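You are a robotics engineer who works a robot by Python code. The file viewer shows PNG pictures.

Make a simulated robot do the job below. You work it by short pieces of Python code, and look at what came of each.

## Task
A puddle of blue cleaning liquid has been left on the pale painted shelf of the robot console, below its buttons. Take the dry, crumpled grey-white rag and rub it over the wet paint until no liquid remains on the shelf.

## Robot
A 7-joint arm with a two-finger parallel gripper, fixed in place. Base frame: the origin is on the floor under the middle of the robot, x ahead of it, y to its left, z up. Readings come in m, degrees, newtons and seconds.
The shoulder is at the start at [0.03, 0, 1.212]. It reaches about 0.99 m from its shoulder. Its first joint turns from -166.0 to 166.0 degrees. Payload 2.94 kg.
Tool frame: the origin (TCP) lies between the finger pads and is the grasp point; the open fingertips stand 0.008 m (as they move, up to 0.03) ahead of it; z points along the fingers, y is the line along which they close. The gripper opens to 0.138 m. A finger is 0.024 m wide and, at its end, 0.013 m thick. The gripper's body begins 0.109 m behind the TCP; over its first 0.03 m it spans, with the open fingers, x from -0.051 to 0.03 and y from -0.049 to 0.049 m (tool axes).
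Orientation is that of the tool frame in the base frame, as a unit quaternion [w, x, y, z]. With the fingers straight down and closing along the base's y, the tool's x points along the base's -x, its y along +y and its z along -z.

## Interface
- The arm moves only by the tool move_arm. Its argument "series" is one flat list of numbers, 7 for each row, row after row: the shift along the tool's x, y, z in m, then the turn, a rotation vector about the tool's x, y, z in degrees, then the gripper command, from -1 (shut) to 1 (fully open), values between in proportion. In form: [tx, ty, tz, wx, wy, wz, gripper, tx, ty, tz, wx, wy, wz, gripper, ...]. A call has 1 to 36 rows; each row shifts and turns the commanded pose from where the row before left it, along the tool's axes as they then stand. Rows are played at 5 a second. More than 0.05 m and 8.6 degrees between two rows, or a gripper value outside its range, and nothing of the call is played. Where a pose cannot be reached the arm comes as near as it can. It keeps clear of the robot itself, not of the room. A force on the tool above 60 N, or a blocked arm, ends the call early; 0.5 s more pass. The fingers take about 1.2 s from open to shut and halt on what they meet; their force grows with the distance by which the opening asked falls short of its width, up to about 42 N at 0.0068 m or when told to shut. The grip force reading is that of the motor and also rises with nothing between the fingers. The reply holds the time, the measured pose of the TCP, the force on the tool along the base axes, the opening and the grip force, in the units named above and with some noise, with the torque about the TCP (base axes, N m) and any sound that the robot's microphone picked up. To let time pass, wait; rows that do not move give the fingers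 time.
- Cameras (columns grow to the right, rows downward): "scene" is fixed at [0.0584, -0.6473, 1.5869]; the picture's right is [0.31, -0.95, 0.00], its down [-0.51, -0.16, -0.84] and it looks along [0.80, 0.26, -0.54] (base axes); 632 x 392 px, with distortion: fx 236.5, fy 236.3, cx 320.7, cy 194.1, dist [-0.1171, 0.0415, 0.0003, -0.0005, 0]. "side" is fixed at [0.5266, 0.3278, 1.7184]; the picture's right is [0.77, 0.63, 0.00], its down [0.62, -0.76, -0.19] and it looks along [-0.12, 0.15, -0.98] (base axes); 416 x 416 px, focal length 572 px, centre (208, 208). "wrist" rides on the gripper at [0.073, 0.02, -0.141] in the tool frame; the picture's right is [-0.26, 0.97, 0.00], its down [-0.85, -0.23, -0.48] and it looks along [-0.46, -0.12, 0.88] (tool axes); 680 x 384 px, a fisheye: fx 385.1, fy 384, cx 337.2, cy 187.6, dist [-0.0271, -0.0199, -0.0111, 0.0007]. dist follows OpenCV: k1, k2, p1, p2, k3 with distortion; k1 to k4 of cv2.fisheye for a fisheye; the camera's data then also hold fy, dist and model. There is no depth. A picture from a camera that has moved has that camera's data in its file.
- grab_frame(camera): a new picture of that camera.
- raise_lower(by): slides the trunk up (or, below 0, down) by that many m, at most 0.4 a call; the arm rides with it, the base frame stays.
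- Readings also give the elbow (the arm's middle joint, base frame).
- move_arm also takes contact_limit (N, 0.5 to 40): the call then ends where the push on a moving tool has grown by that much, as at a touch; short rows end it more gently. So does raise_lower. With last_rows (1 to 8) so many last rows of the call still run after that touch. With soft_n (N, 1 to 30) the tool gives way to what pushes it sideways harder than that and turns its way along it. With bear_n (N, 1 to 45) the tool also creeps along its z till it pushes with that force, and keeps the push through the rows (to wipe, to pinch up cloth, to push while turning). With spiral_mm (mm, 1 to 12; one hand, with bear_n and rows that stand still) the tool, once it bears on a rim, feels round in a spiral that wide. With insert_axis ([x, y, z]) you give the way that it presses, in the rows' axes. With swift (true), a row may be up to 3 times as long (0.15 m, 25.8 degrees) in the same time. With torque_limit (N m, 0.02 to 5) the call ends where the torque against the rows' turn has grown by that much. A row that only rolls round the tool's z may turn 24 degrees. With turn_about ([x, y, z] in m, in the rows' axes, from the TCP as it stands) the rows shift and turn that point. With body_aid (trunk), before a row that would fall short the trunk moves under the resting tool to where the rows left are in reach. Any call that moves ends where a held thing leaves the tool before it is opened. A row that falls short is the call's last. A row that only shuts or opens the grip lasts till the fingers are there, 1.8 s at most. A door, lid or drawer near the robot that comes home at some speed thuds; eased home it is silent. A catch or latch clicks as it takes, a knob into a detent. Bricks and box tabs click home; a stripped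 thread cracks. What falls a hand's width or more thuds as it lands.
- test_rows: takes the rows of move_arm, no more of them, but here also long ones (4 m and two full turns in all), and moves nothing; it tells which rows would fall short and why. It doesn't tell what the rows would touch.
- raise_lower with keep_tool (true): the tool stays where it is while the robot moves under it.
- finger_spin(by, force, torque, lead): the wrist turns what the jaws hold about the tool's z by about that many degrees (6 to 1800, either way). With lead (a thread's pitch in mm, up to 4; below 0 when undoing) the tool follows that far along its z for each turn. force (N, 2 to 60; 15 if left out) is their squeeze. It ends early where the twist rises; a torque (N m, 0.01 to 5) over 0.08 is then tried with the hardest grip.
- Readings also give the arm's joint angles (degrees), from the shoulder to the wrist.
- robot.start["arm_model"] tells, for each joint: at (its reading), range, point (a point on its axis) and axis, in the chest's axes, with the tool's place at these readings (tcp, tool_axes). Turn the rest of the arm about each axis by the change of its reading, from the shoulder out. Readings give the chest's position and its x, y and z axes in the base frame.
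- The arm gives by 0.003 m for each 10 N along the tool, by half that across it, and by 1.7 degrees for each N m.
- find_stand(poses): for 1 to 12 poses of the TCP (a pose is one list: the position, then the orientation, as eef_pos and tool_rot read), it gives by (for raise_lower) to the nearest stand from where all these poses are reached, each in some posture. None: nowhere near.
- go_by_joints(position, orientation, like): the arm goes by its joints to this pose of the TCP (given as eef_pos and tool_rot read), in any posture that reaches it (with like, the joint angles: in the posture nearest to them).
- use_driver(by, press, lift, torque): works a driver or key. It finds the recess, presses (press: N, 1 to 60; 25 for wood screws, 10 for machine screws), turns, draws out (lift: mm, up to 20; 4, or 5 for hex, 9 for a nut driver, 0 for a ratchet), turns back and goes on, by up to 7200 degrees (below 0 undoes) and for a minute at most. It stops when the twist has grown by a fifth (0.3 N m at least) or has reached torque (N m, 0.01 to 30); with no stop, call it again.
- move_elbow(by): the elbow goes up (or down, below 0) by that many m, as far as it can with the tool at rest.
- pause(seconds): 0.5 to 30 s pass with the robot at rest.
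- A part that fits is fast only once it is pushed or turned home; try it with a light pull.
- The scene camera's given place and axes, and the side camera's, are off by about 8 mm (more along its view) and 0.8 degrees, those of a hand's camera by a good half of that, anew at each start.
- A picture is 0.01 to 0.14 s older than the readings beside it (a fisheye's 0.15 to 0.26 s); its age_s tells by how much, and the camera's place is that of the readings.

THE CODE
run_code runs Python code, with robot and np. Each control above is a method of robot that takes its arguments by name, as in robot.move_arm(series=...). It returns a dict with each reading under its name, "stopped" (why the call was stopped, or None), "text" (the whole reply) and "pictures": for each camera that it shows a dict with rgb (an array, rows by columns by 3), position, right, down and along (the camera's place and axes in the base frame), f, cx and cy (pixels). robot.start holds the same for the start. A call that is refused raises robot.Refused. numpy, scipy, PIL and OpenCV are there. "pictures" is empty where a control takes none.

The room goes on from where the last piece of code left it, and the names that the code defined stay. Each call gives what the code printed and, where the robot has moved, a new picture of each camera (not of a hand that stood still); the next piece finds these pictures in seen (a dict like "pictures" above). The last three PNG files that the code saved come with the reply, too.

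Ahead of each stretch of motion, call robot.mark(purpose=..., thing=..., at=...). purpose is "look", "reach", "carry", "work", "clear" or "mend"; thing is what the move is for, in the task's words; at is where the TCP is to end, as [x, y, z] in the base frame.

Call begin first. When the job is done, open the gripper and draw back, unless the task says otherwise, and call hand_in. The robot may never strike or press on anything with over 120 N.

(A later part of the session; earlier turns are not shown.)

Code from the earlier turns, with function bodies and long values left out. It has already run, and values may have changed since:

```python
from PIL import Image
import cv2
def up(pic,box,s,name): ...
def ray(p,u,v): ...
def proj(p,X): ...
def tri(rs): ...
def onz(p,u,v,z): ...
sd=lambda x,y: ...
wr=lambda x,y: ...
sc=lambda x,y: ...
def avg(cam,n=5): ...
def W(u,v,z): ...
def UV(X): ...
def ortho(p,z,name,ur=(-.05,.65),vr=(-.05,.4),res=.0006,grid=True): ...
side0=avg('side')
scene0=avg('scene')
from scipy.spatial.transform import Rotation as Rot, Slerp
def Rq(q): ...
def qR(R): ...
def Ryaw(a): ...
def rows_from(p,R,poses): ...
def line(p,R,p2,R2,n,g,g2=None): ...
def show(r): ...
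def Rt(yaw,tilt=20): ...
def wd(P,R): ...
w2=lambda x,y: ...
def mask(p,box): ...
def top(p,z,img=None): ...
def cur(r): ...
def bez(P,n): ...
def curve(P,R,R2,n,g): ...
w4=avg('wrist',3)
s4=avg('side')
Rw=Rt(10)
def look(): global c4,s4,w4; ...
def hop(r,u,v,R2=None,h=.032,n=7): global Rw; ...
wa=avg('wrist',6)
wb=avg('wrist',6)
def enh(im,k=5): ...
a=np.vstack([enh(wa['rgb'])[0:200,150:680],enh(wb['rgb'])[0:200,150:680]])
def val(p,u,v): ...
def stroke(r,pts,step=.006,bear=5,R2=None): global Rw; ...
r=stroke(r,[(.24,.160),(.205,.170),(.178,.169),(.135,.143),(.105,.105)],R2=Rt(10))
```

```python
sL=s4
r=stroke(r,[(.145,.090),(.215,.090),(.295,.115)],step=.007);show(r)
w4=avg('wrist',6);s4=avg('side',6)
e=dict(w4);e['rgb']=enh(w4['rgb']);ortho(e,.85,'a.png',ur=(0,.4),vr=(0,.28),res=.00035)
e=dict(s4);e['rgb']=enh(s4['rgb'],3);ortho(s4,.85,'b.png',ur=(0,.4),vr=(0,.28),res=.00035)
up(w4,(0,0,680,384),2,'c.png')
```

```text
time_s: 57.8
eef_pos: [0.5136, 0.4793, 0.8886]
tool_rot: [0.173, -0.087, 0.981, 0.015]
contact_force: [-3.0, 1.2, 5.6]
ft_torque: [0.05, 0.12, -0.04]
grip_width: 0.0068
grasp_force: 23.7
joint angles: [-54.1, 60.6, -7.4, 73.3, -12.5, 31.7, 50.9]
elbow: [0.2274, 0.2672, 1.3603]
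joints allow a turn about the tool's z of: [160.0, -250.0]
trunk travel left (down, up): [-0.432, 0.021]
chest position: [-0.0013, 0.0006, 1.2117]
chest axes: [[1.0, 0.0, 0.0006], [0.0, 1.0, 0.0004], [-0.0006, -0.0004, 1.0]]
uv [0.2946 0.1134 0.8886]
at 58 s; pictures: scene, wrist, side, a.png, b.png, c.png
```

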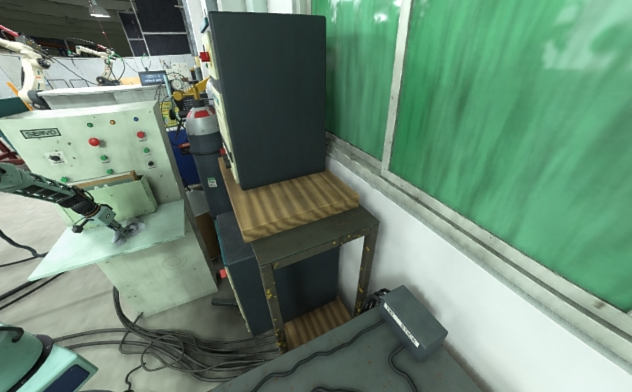

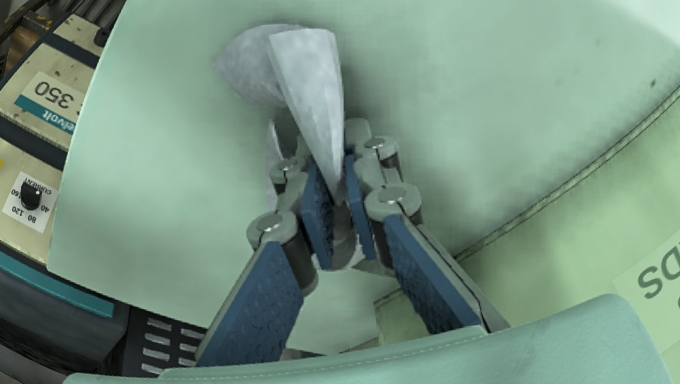

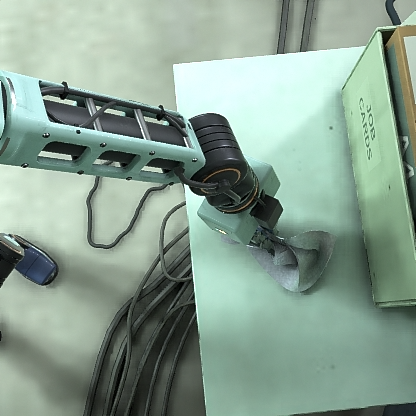

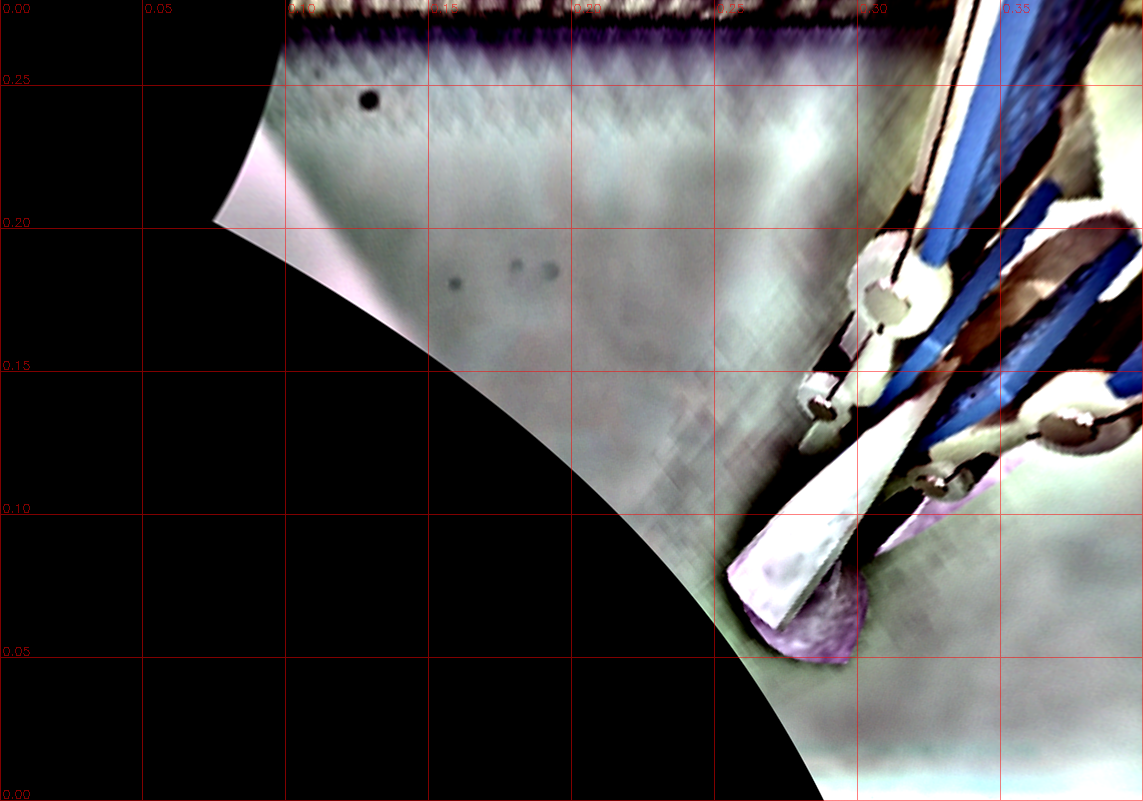

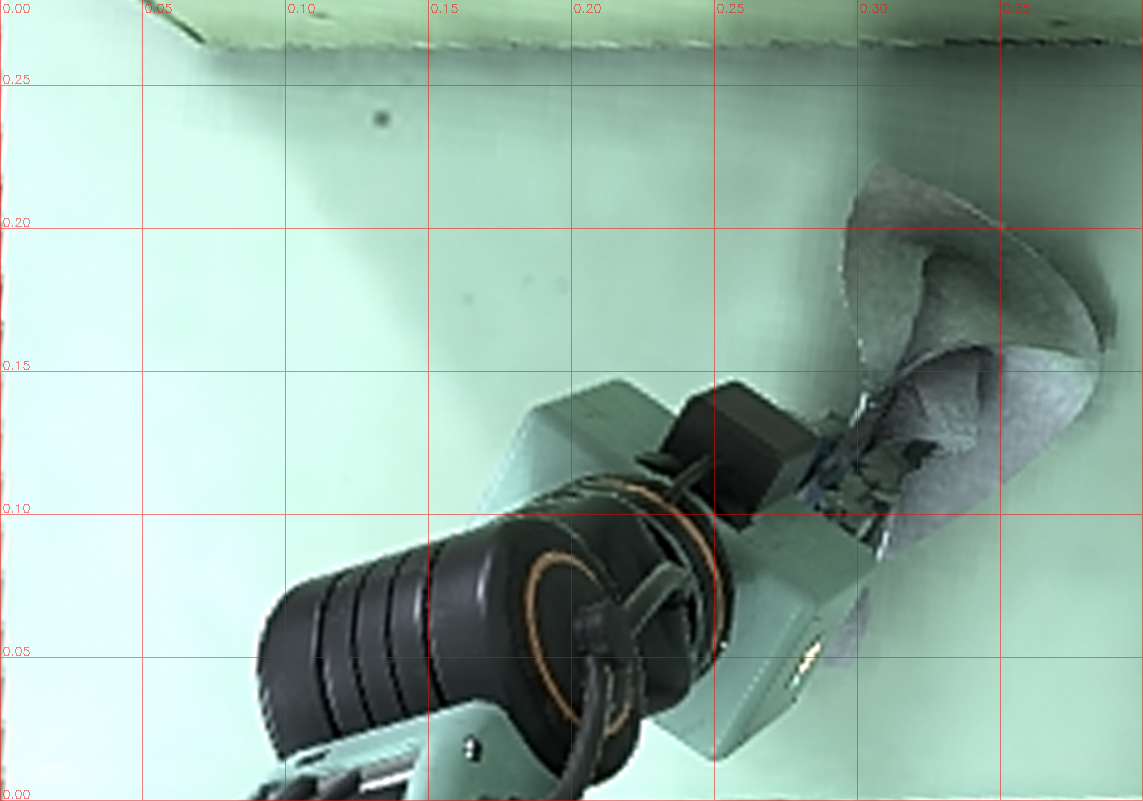

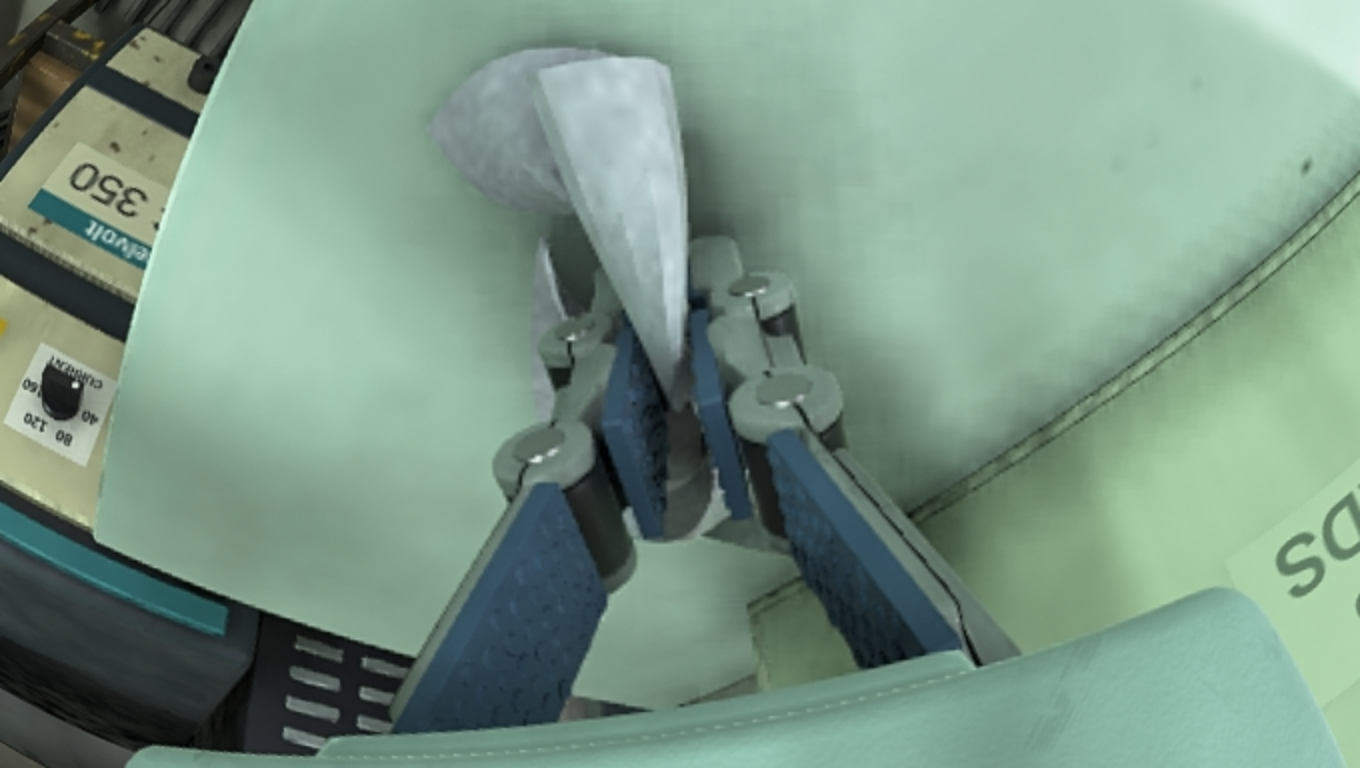

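```python
wa=w4
r=robot.pause(seconds=8)
wb=avg('wrist',6);sb=avg('side',6)
a=np.vstack([enh(wa['rgb'],6)[0:200,150:680],enh(wb['rgb'],6)[0:200,150:680]]);Image.fromarray(cv2.resize(a,None,fx=2.5,fy=2.5,interpolation=cv2.INTER_CUBIC)).save('a.png')
a=np.hstack([enh(x['rgb'],4)[50:300,170:380] for x in (side0,sL,sb)]);Image.fromarray(cv2.resize(a,None,fx=2.5,fy=2.5,interpolation=cv2.INTER_CUBIC)).save('b.png')
for (x,y) in ((598,42),(576,71),(560,81)):
    print([round(float(w['rgb'][y-1:y+2,x-1:x+2].mean()/np.median(w['rgb'][y-9:y+10,x-9:x+10].mean(2))),3) for w in (wa,wb)])
```

```text
[0.947, 0.969]
[0.966, 0.983]
[0.967, 0.985]
at 66 s; pictures: scene, wrist, side, a.png, b.png
```

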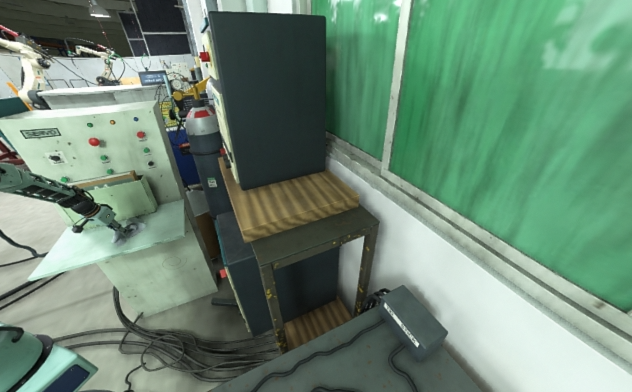

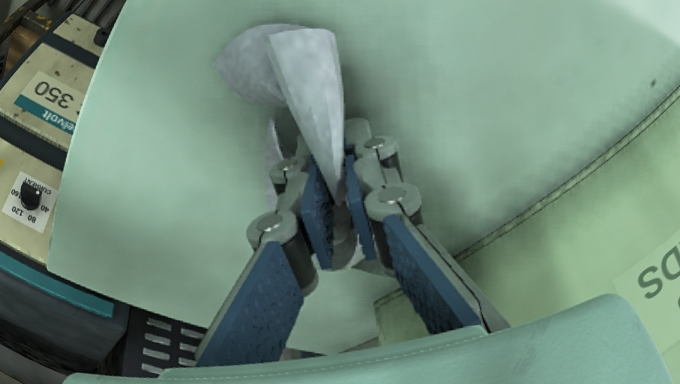

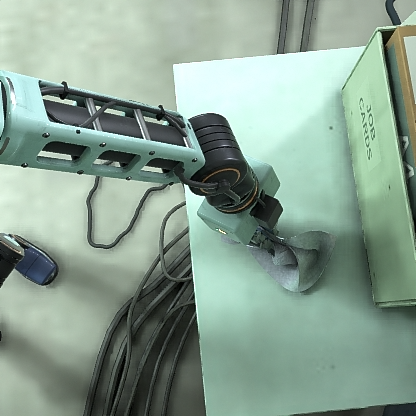

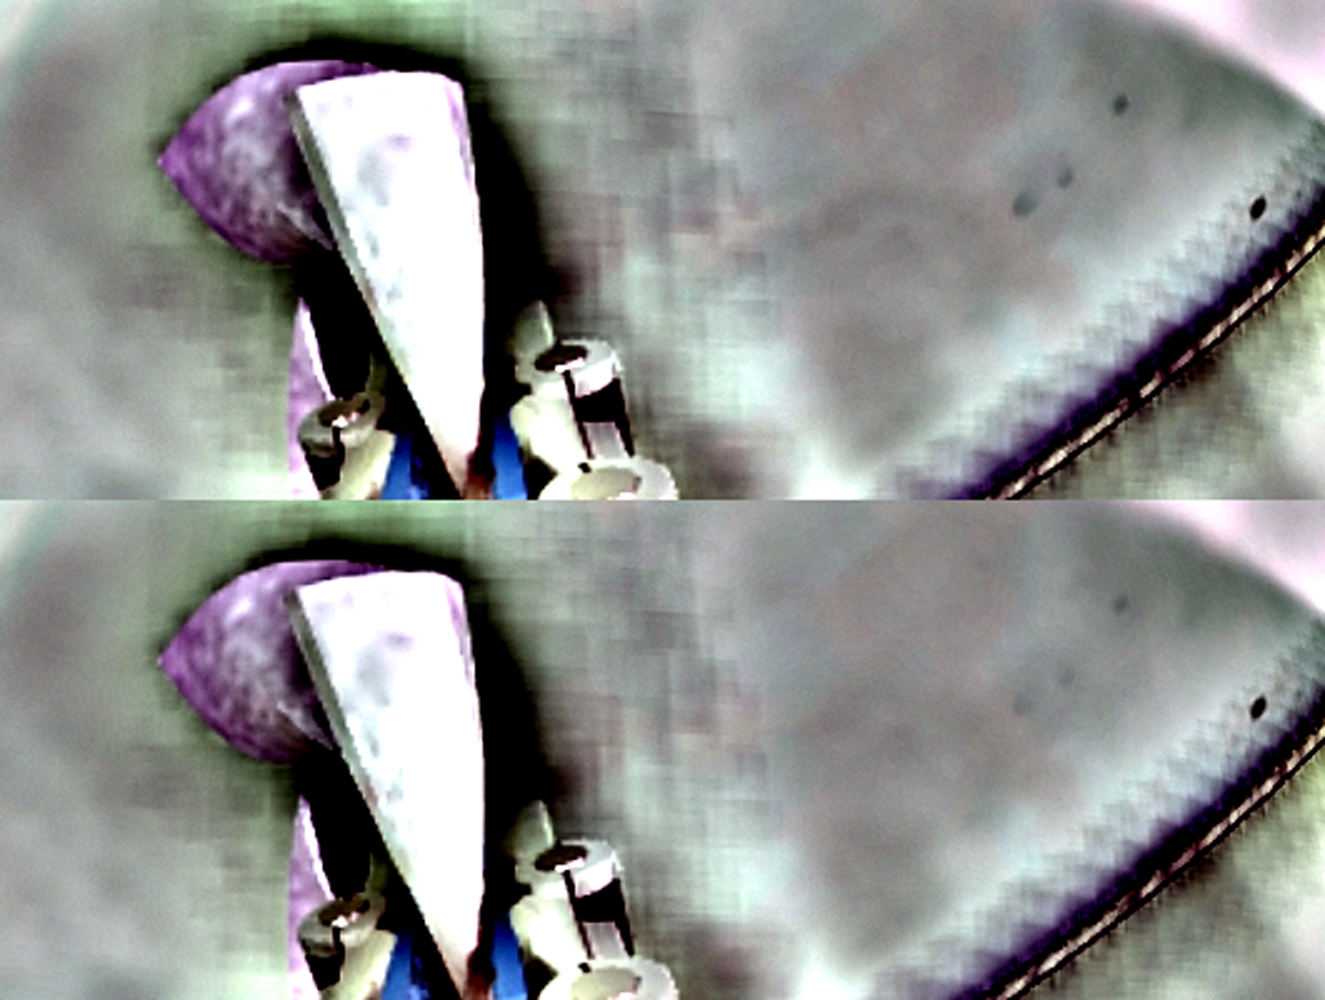

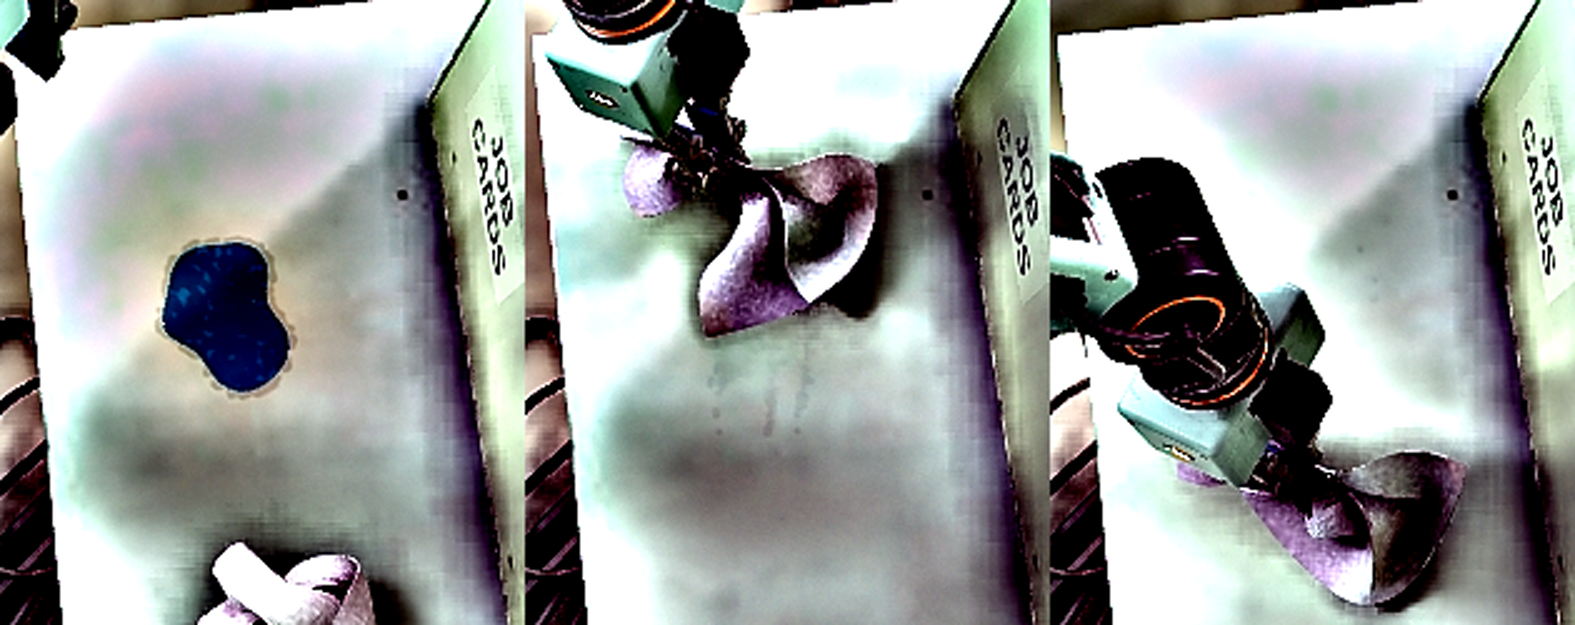

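```python
p,R=cur(r);T=np.array([.602,.4255,p[2]+.005])
robot.mark(purpose='carry',thing='grey-white rag',at=list(map(float,T)))
r=robot.move_arm(series=rows_from(p,Rw,curve([p,p+[0,0,.05],T+[0,0,.05],T],Rw,Rt(0),11,-1)));show(r)
w4=avg('wrist',4);s4=avg('side',6)
up(w4,(0,0,680,384),2,'a.png')
ortho(s4,.85,'b.png',grid=False)
```

```text
time_s: 68.5
eef_pos: [0.603, 0.4243, 0.8925]
tool_rot: [0.177, -0.002, 0.984, 0.0]
contact_force: [0.9, 0.3, 0.1]
ft_torque: [0.0, -0.01, -0.02]
grip_width: 0.0068
grasp_force: 23.4
joint angles: [-46.1, 65.5, -8.7, 62.2, -9.8, 38.0, 50.2]
elbow: [0.2702, 0.2402, 1.3299]
joints allow a turn about the tool's z of: [150.0, -250.0]
trunk travel left (down, up): [-0.432, 0.021]
chest position: [0.0005, -0.0, 1.2123]
chest axes: [[1.0, 0.0, 0.0], [0.0, 1.0, 0.0], [0.0, 0.0, 1.0]]
uv [0.3966 0.1381 0.8925]
at 69 s; pictures: scene, wrist, side, a.png, b.png
```

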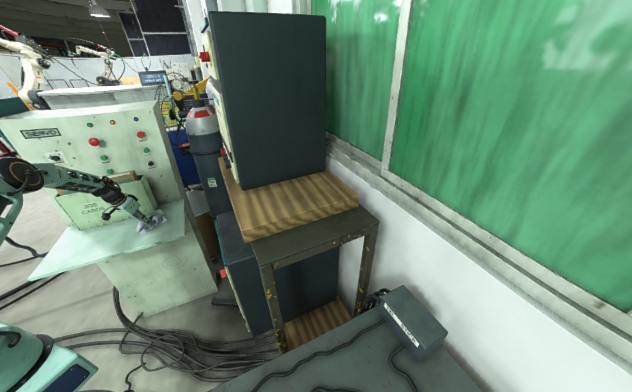

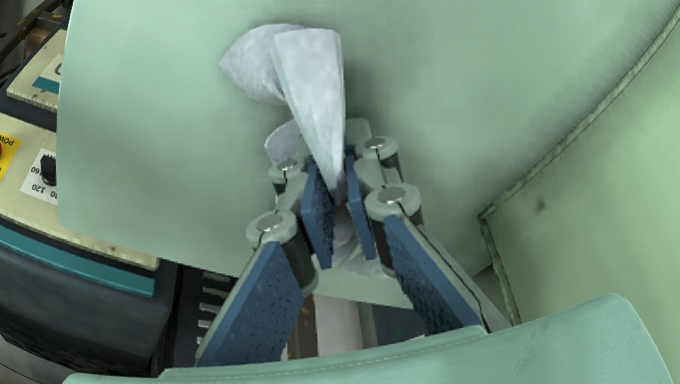

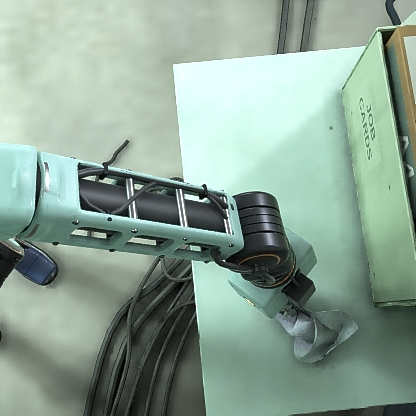

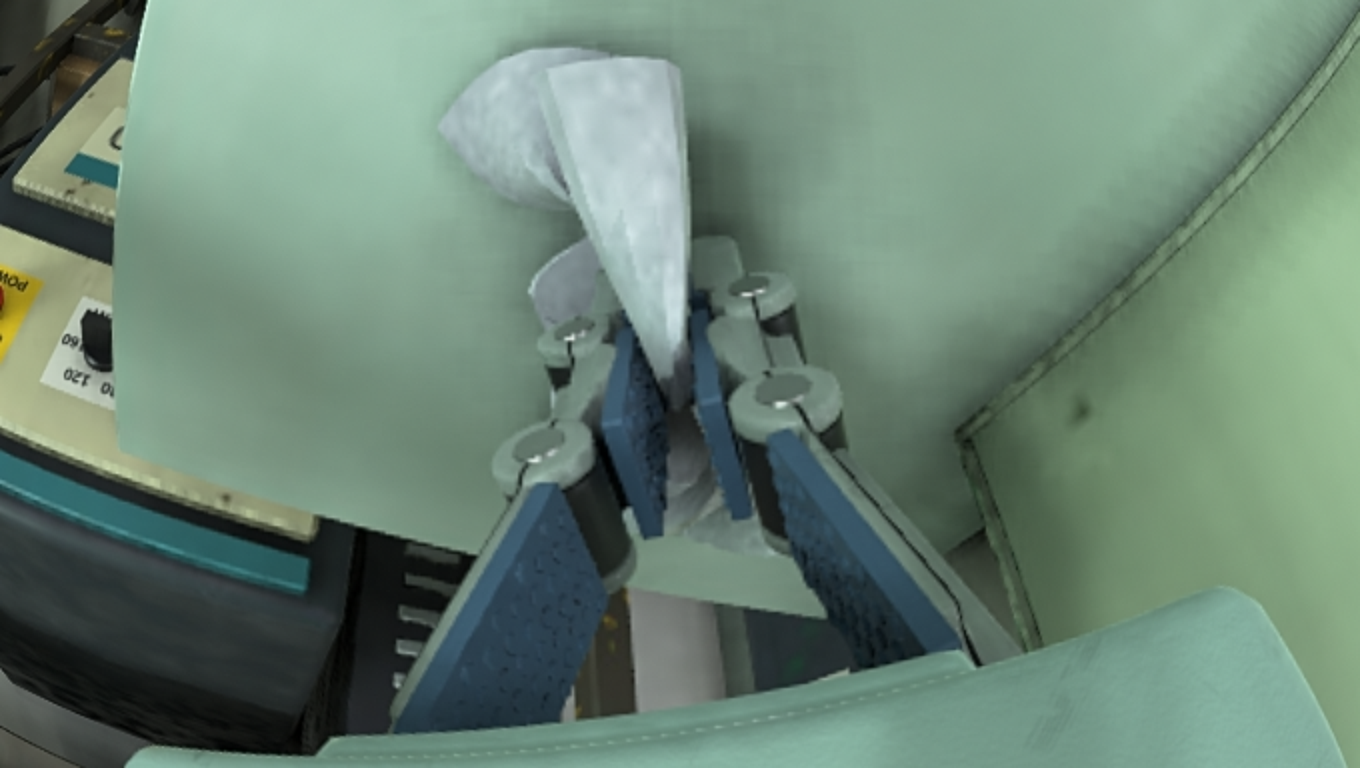

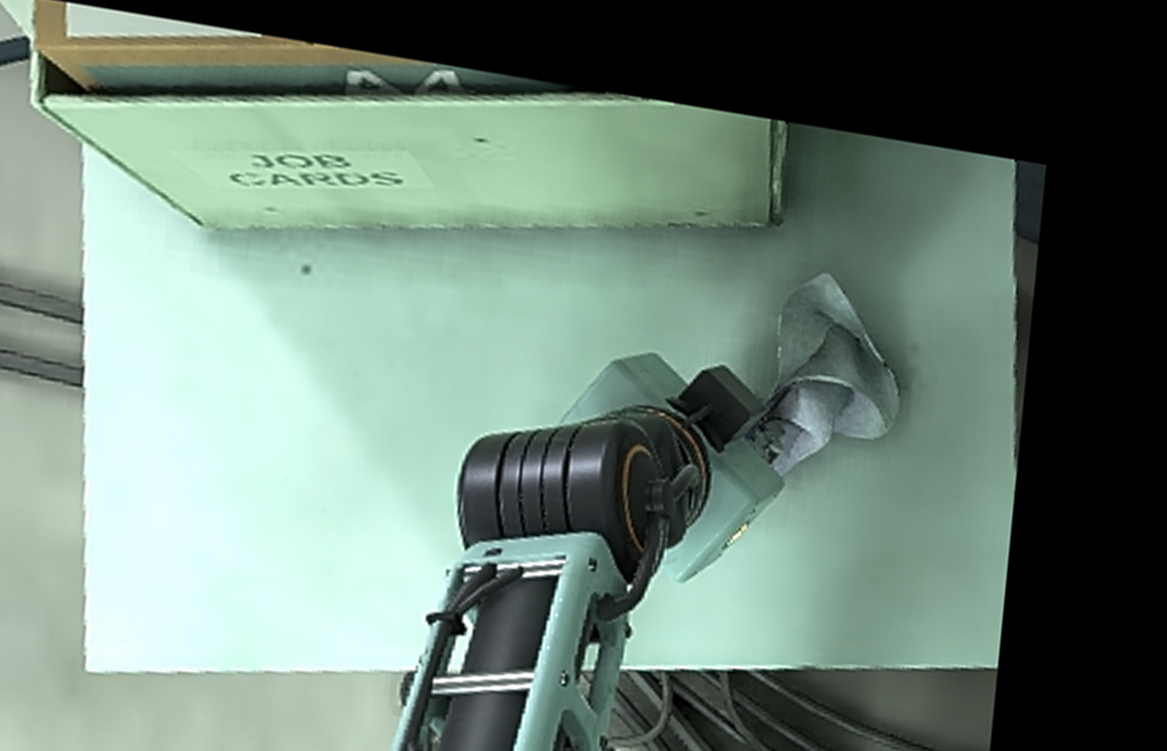

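```python
p,R=cur(r);T=W(.22,-.01,1.09)
robot.mark(purpose='clear',thing='grey-white rag',at=list(map(float,T)))
rows=[0,0,0,0,0,0,1]+rows_from(p,Rt(0),curve([p,p-Rt(0).apply([0,0,.17]),T],Rt(0),Rt(0,8),14,1))
t=robot.test_rows(series=rows)['text'];assert 'every row' in t,t
r=robot.move_arm(series=rows);show(r)
w4=avg('wrist',6);s4=avg('side',6);c4=avg('scene',4)
ortho(s4,.85,'a.png',grid=False)
up(w4,(0,0,680,384),2,'b.png')
a=np.hstack([x['rgb'][90:300,0:220] for x in (scene0,c4)]);Image.fromarray(cv2.resize(a,None,fx=3.5,fy=3.5,interpolation=cv2.INTER_CUBIC)).save('c.png')
```

```text
time_s: 73.2
eef_pos: [0.3709, 0.4459, 1.0886]
tool_rot: [0.074, 0.0, 0.997, 0.001]
contact_force: [0.1, 0.5, 0.4]
ft_torque: [0.0, -0.03, 0.01]
grip_width: 0.1379
grasp_force: 0.1
joint angles: [-58.6, 31.5, -3.8, 88.4, -5.9, 55.4, 58.6]
elbow: [0.1435, 0.1828, 1.5]
joints allow a turn about the tool's z of: [160.0, -260.0]
trunk travel left (down, up): [-0.432, 0.021]
chest position: [0.0003, -0.0002, 1.2123]
chest axes: [[1.0, 0.0, 0.0002], [0.0, 1.0, 0.0002], [-0.0002, -0.0002, 1.0]]
uv [ 0.2178 -0.0114  1.0886]
at 73 s; pictures: scene, wrist, side, a.png, b.png, c.png
```

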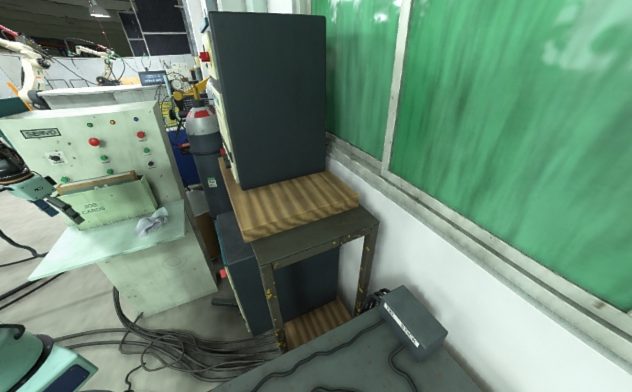

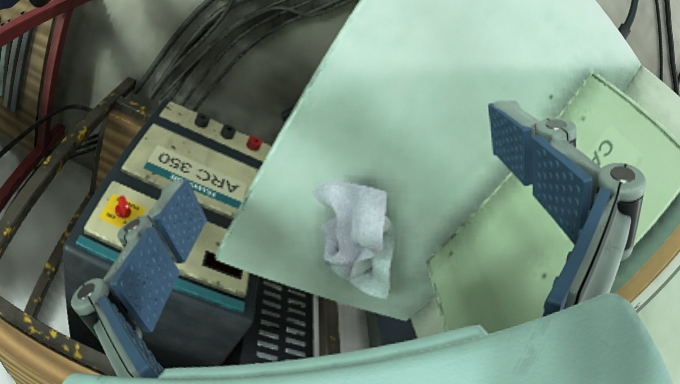

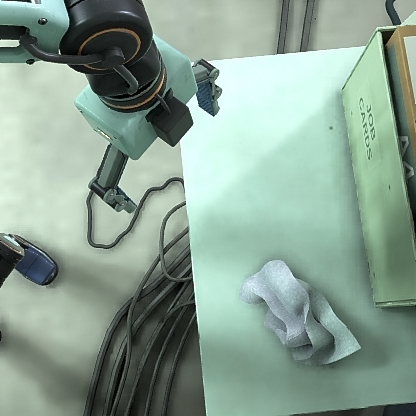

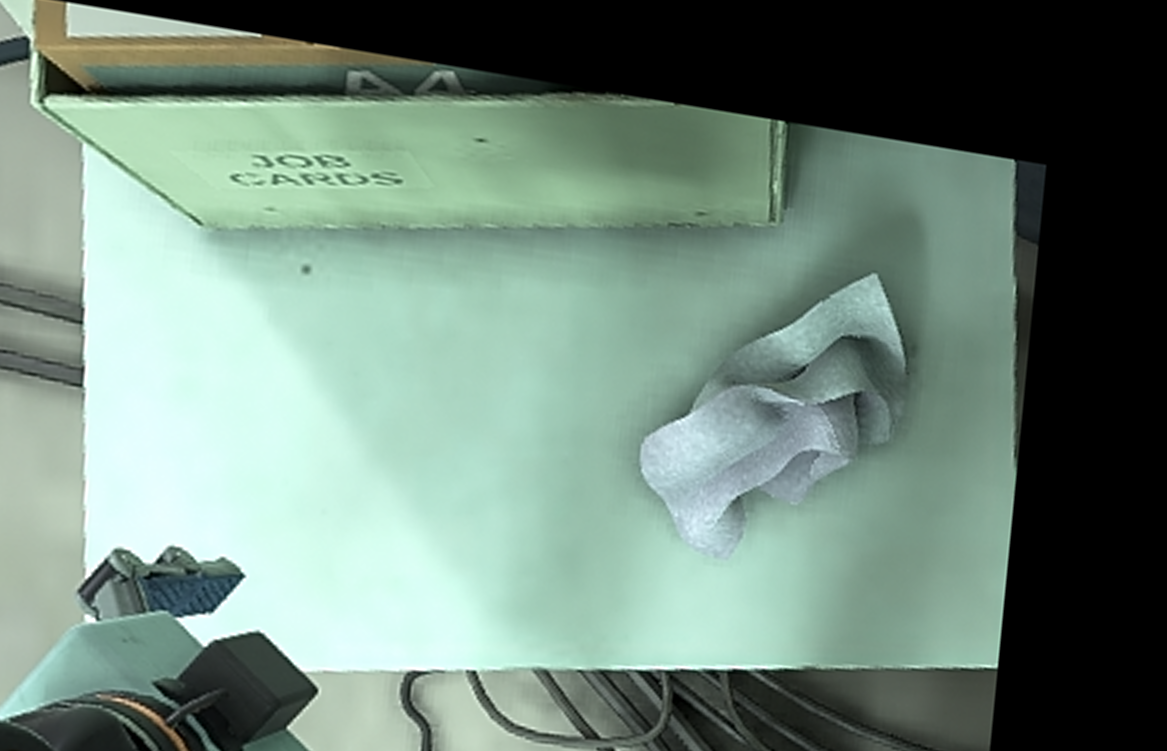

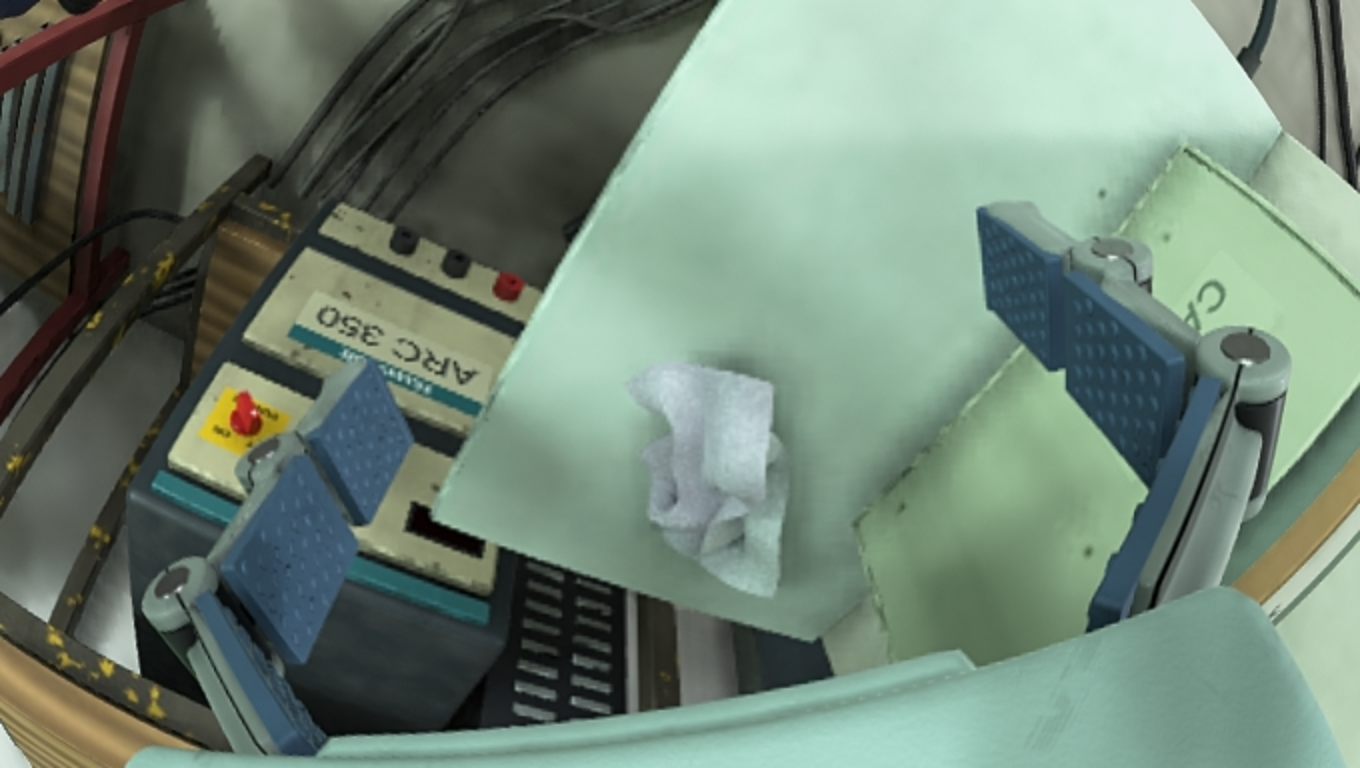

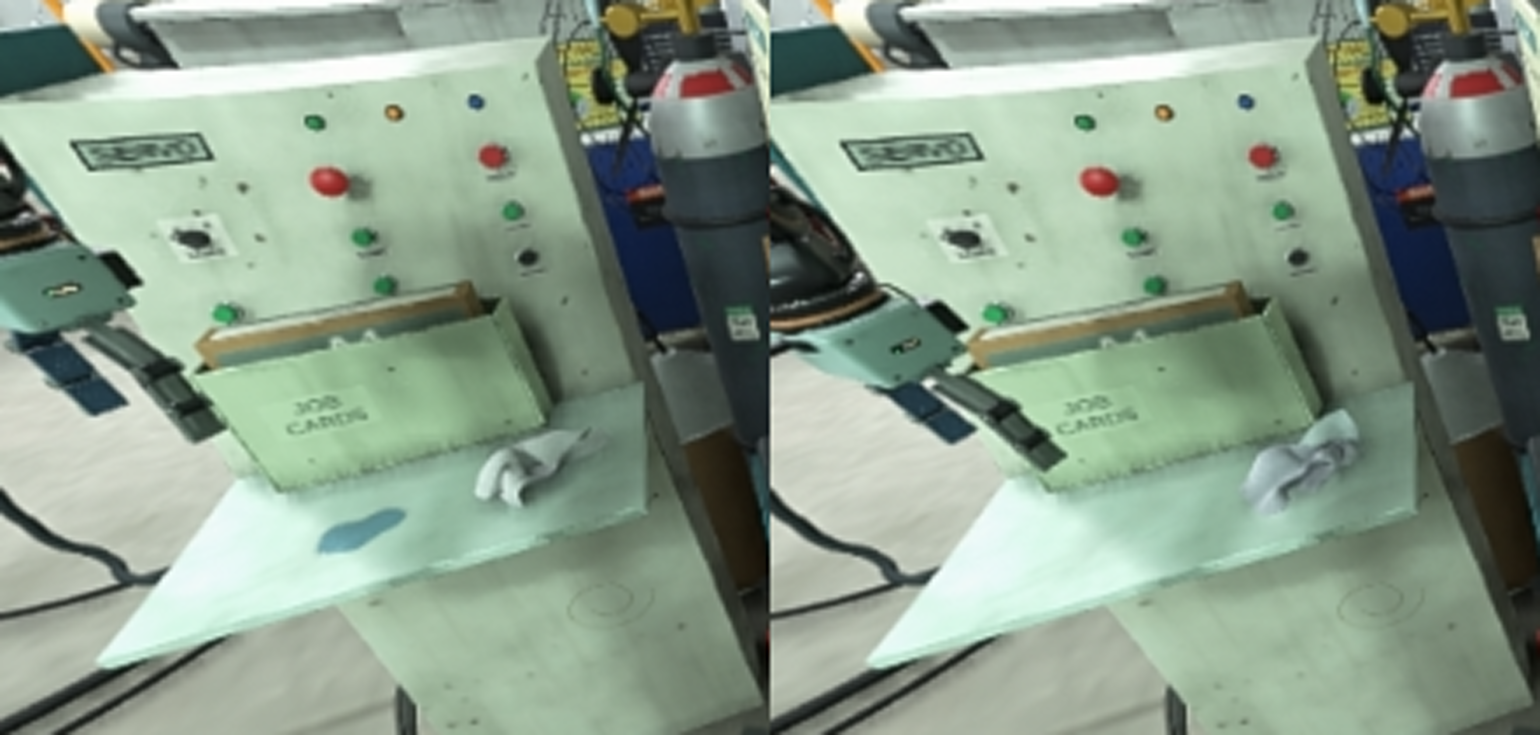

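Request:
hand_in()

```text
Handed in.
```

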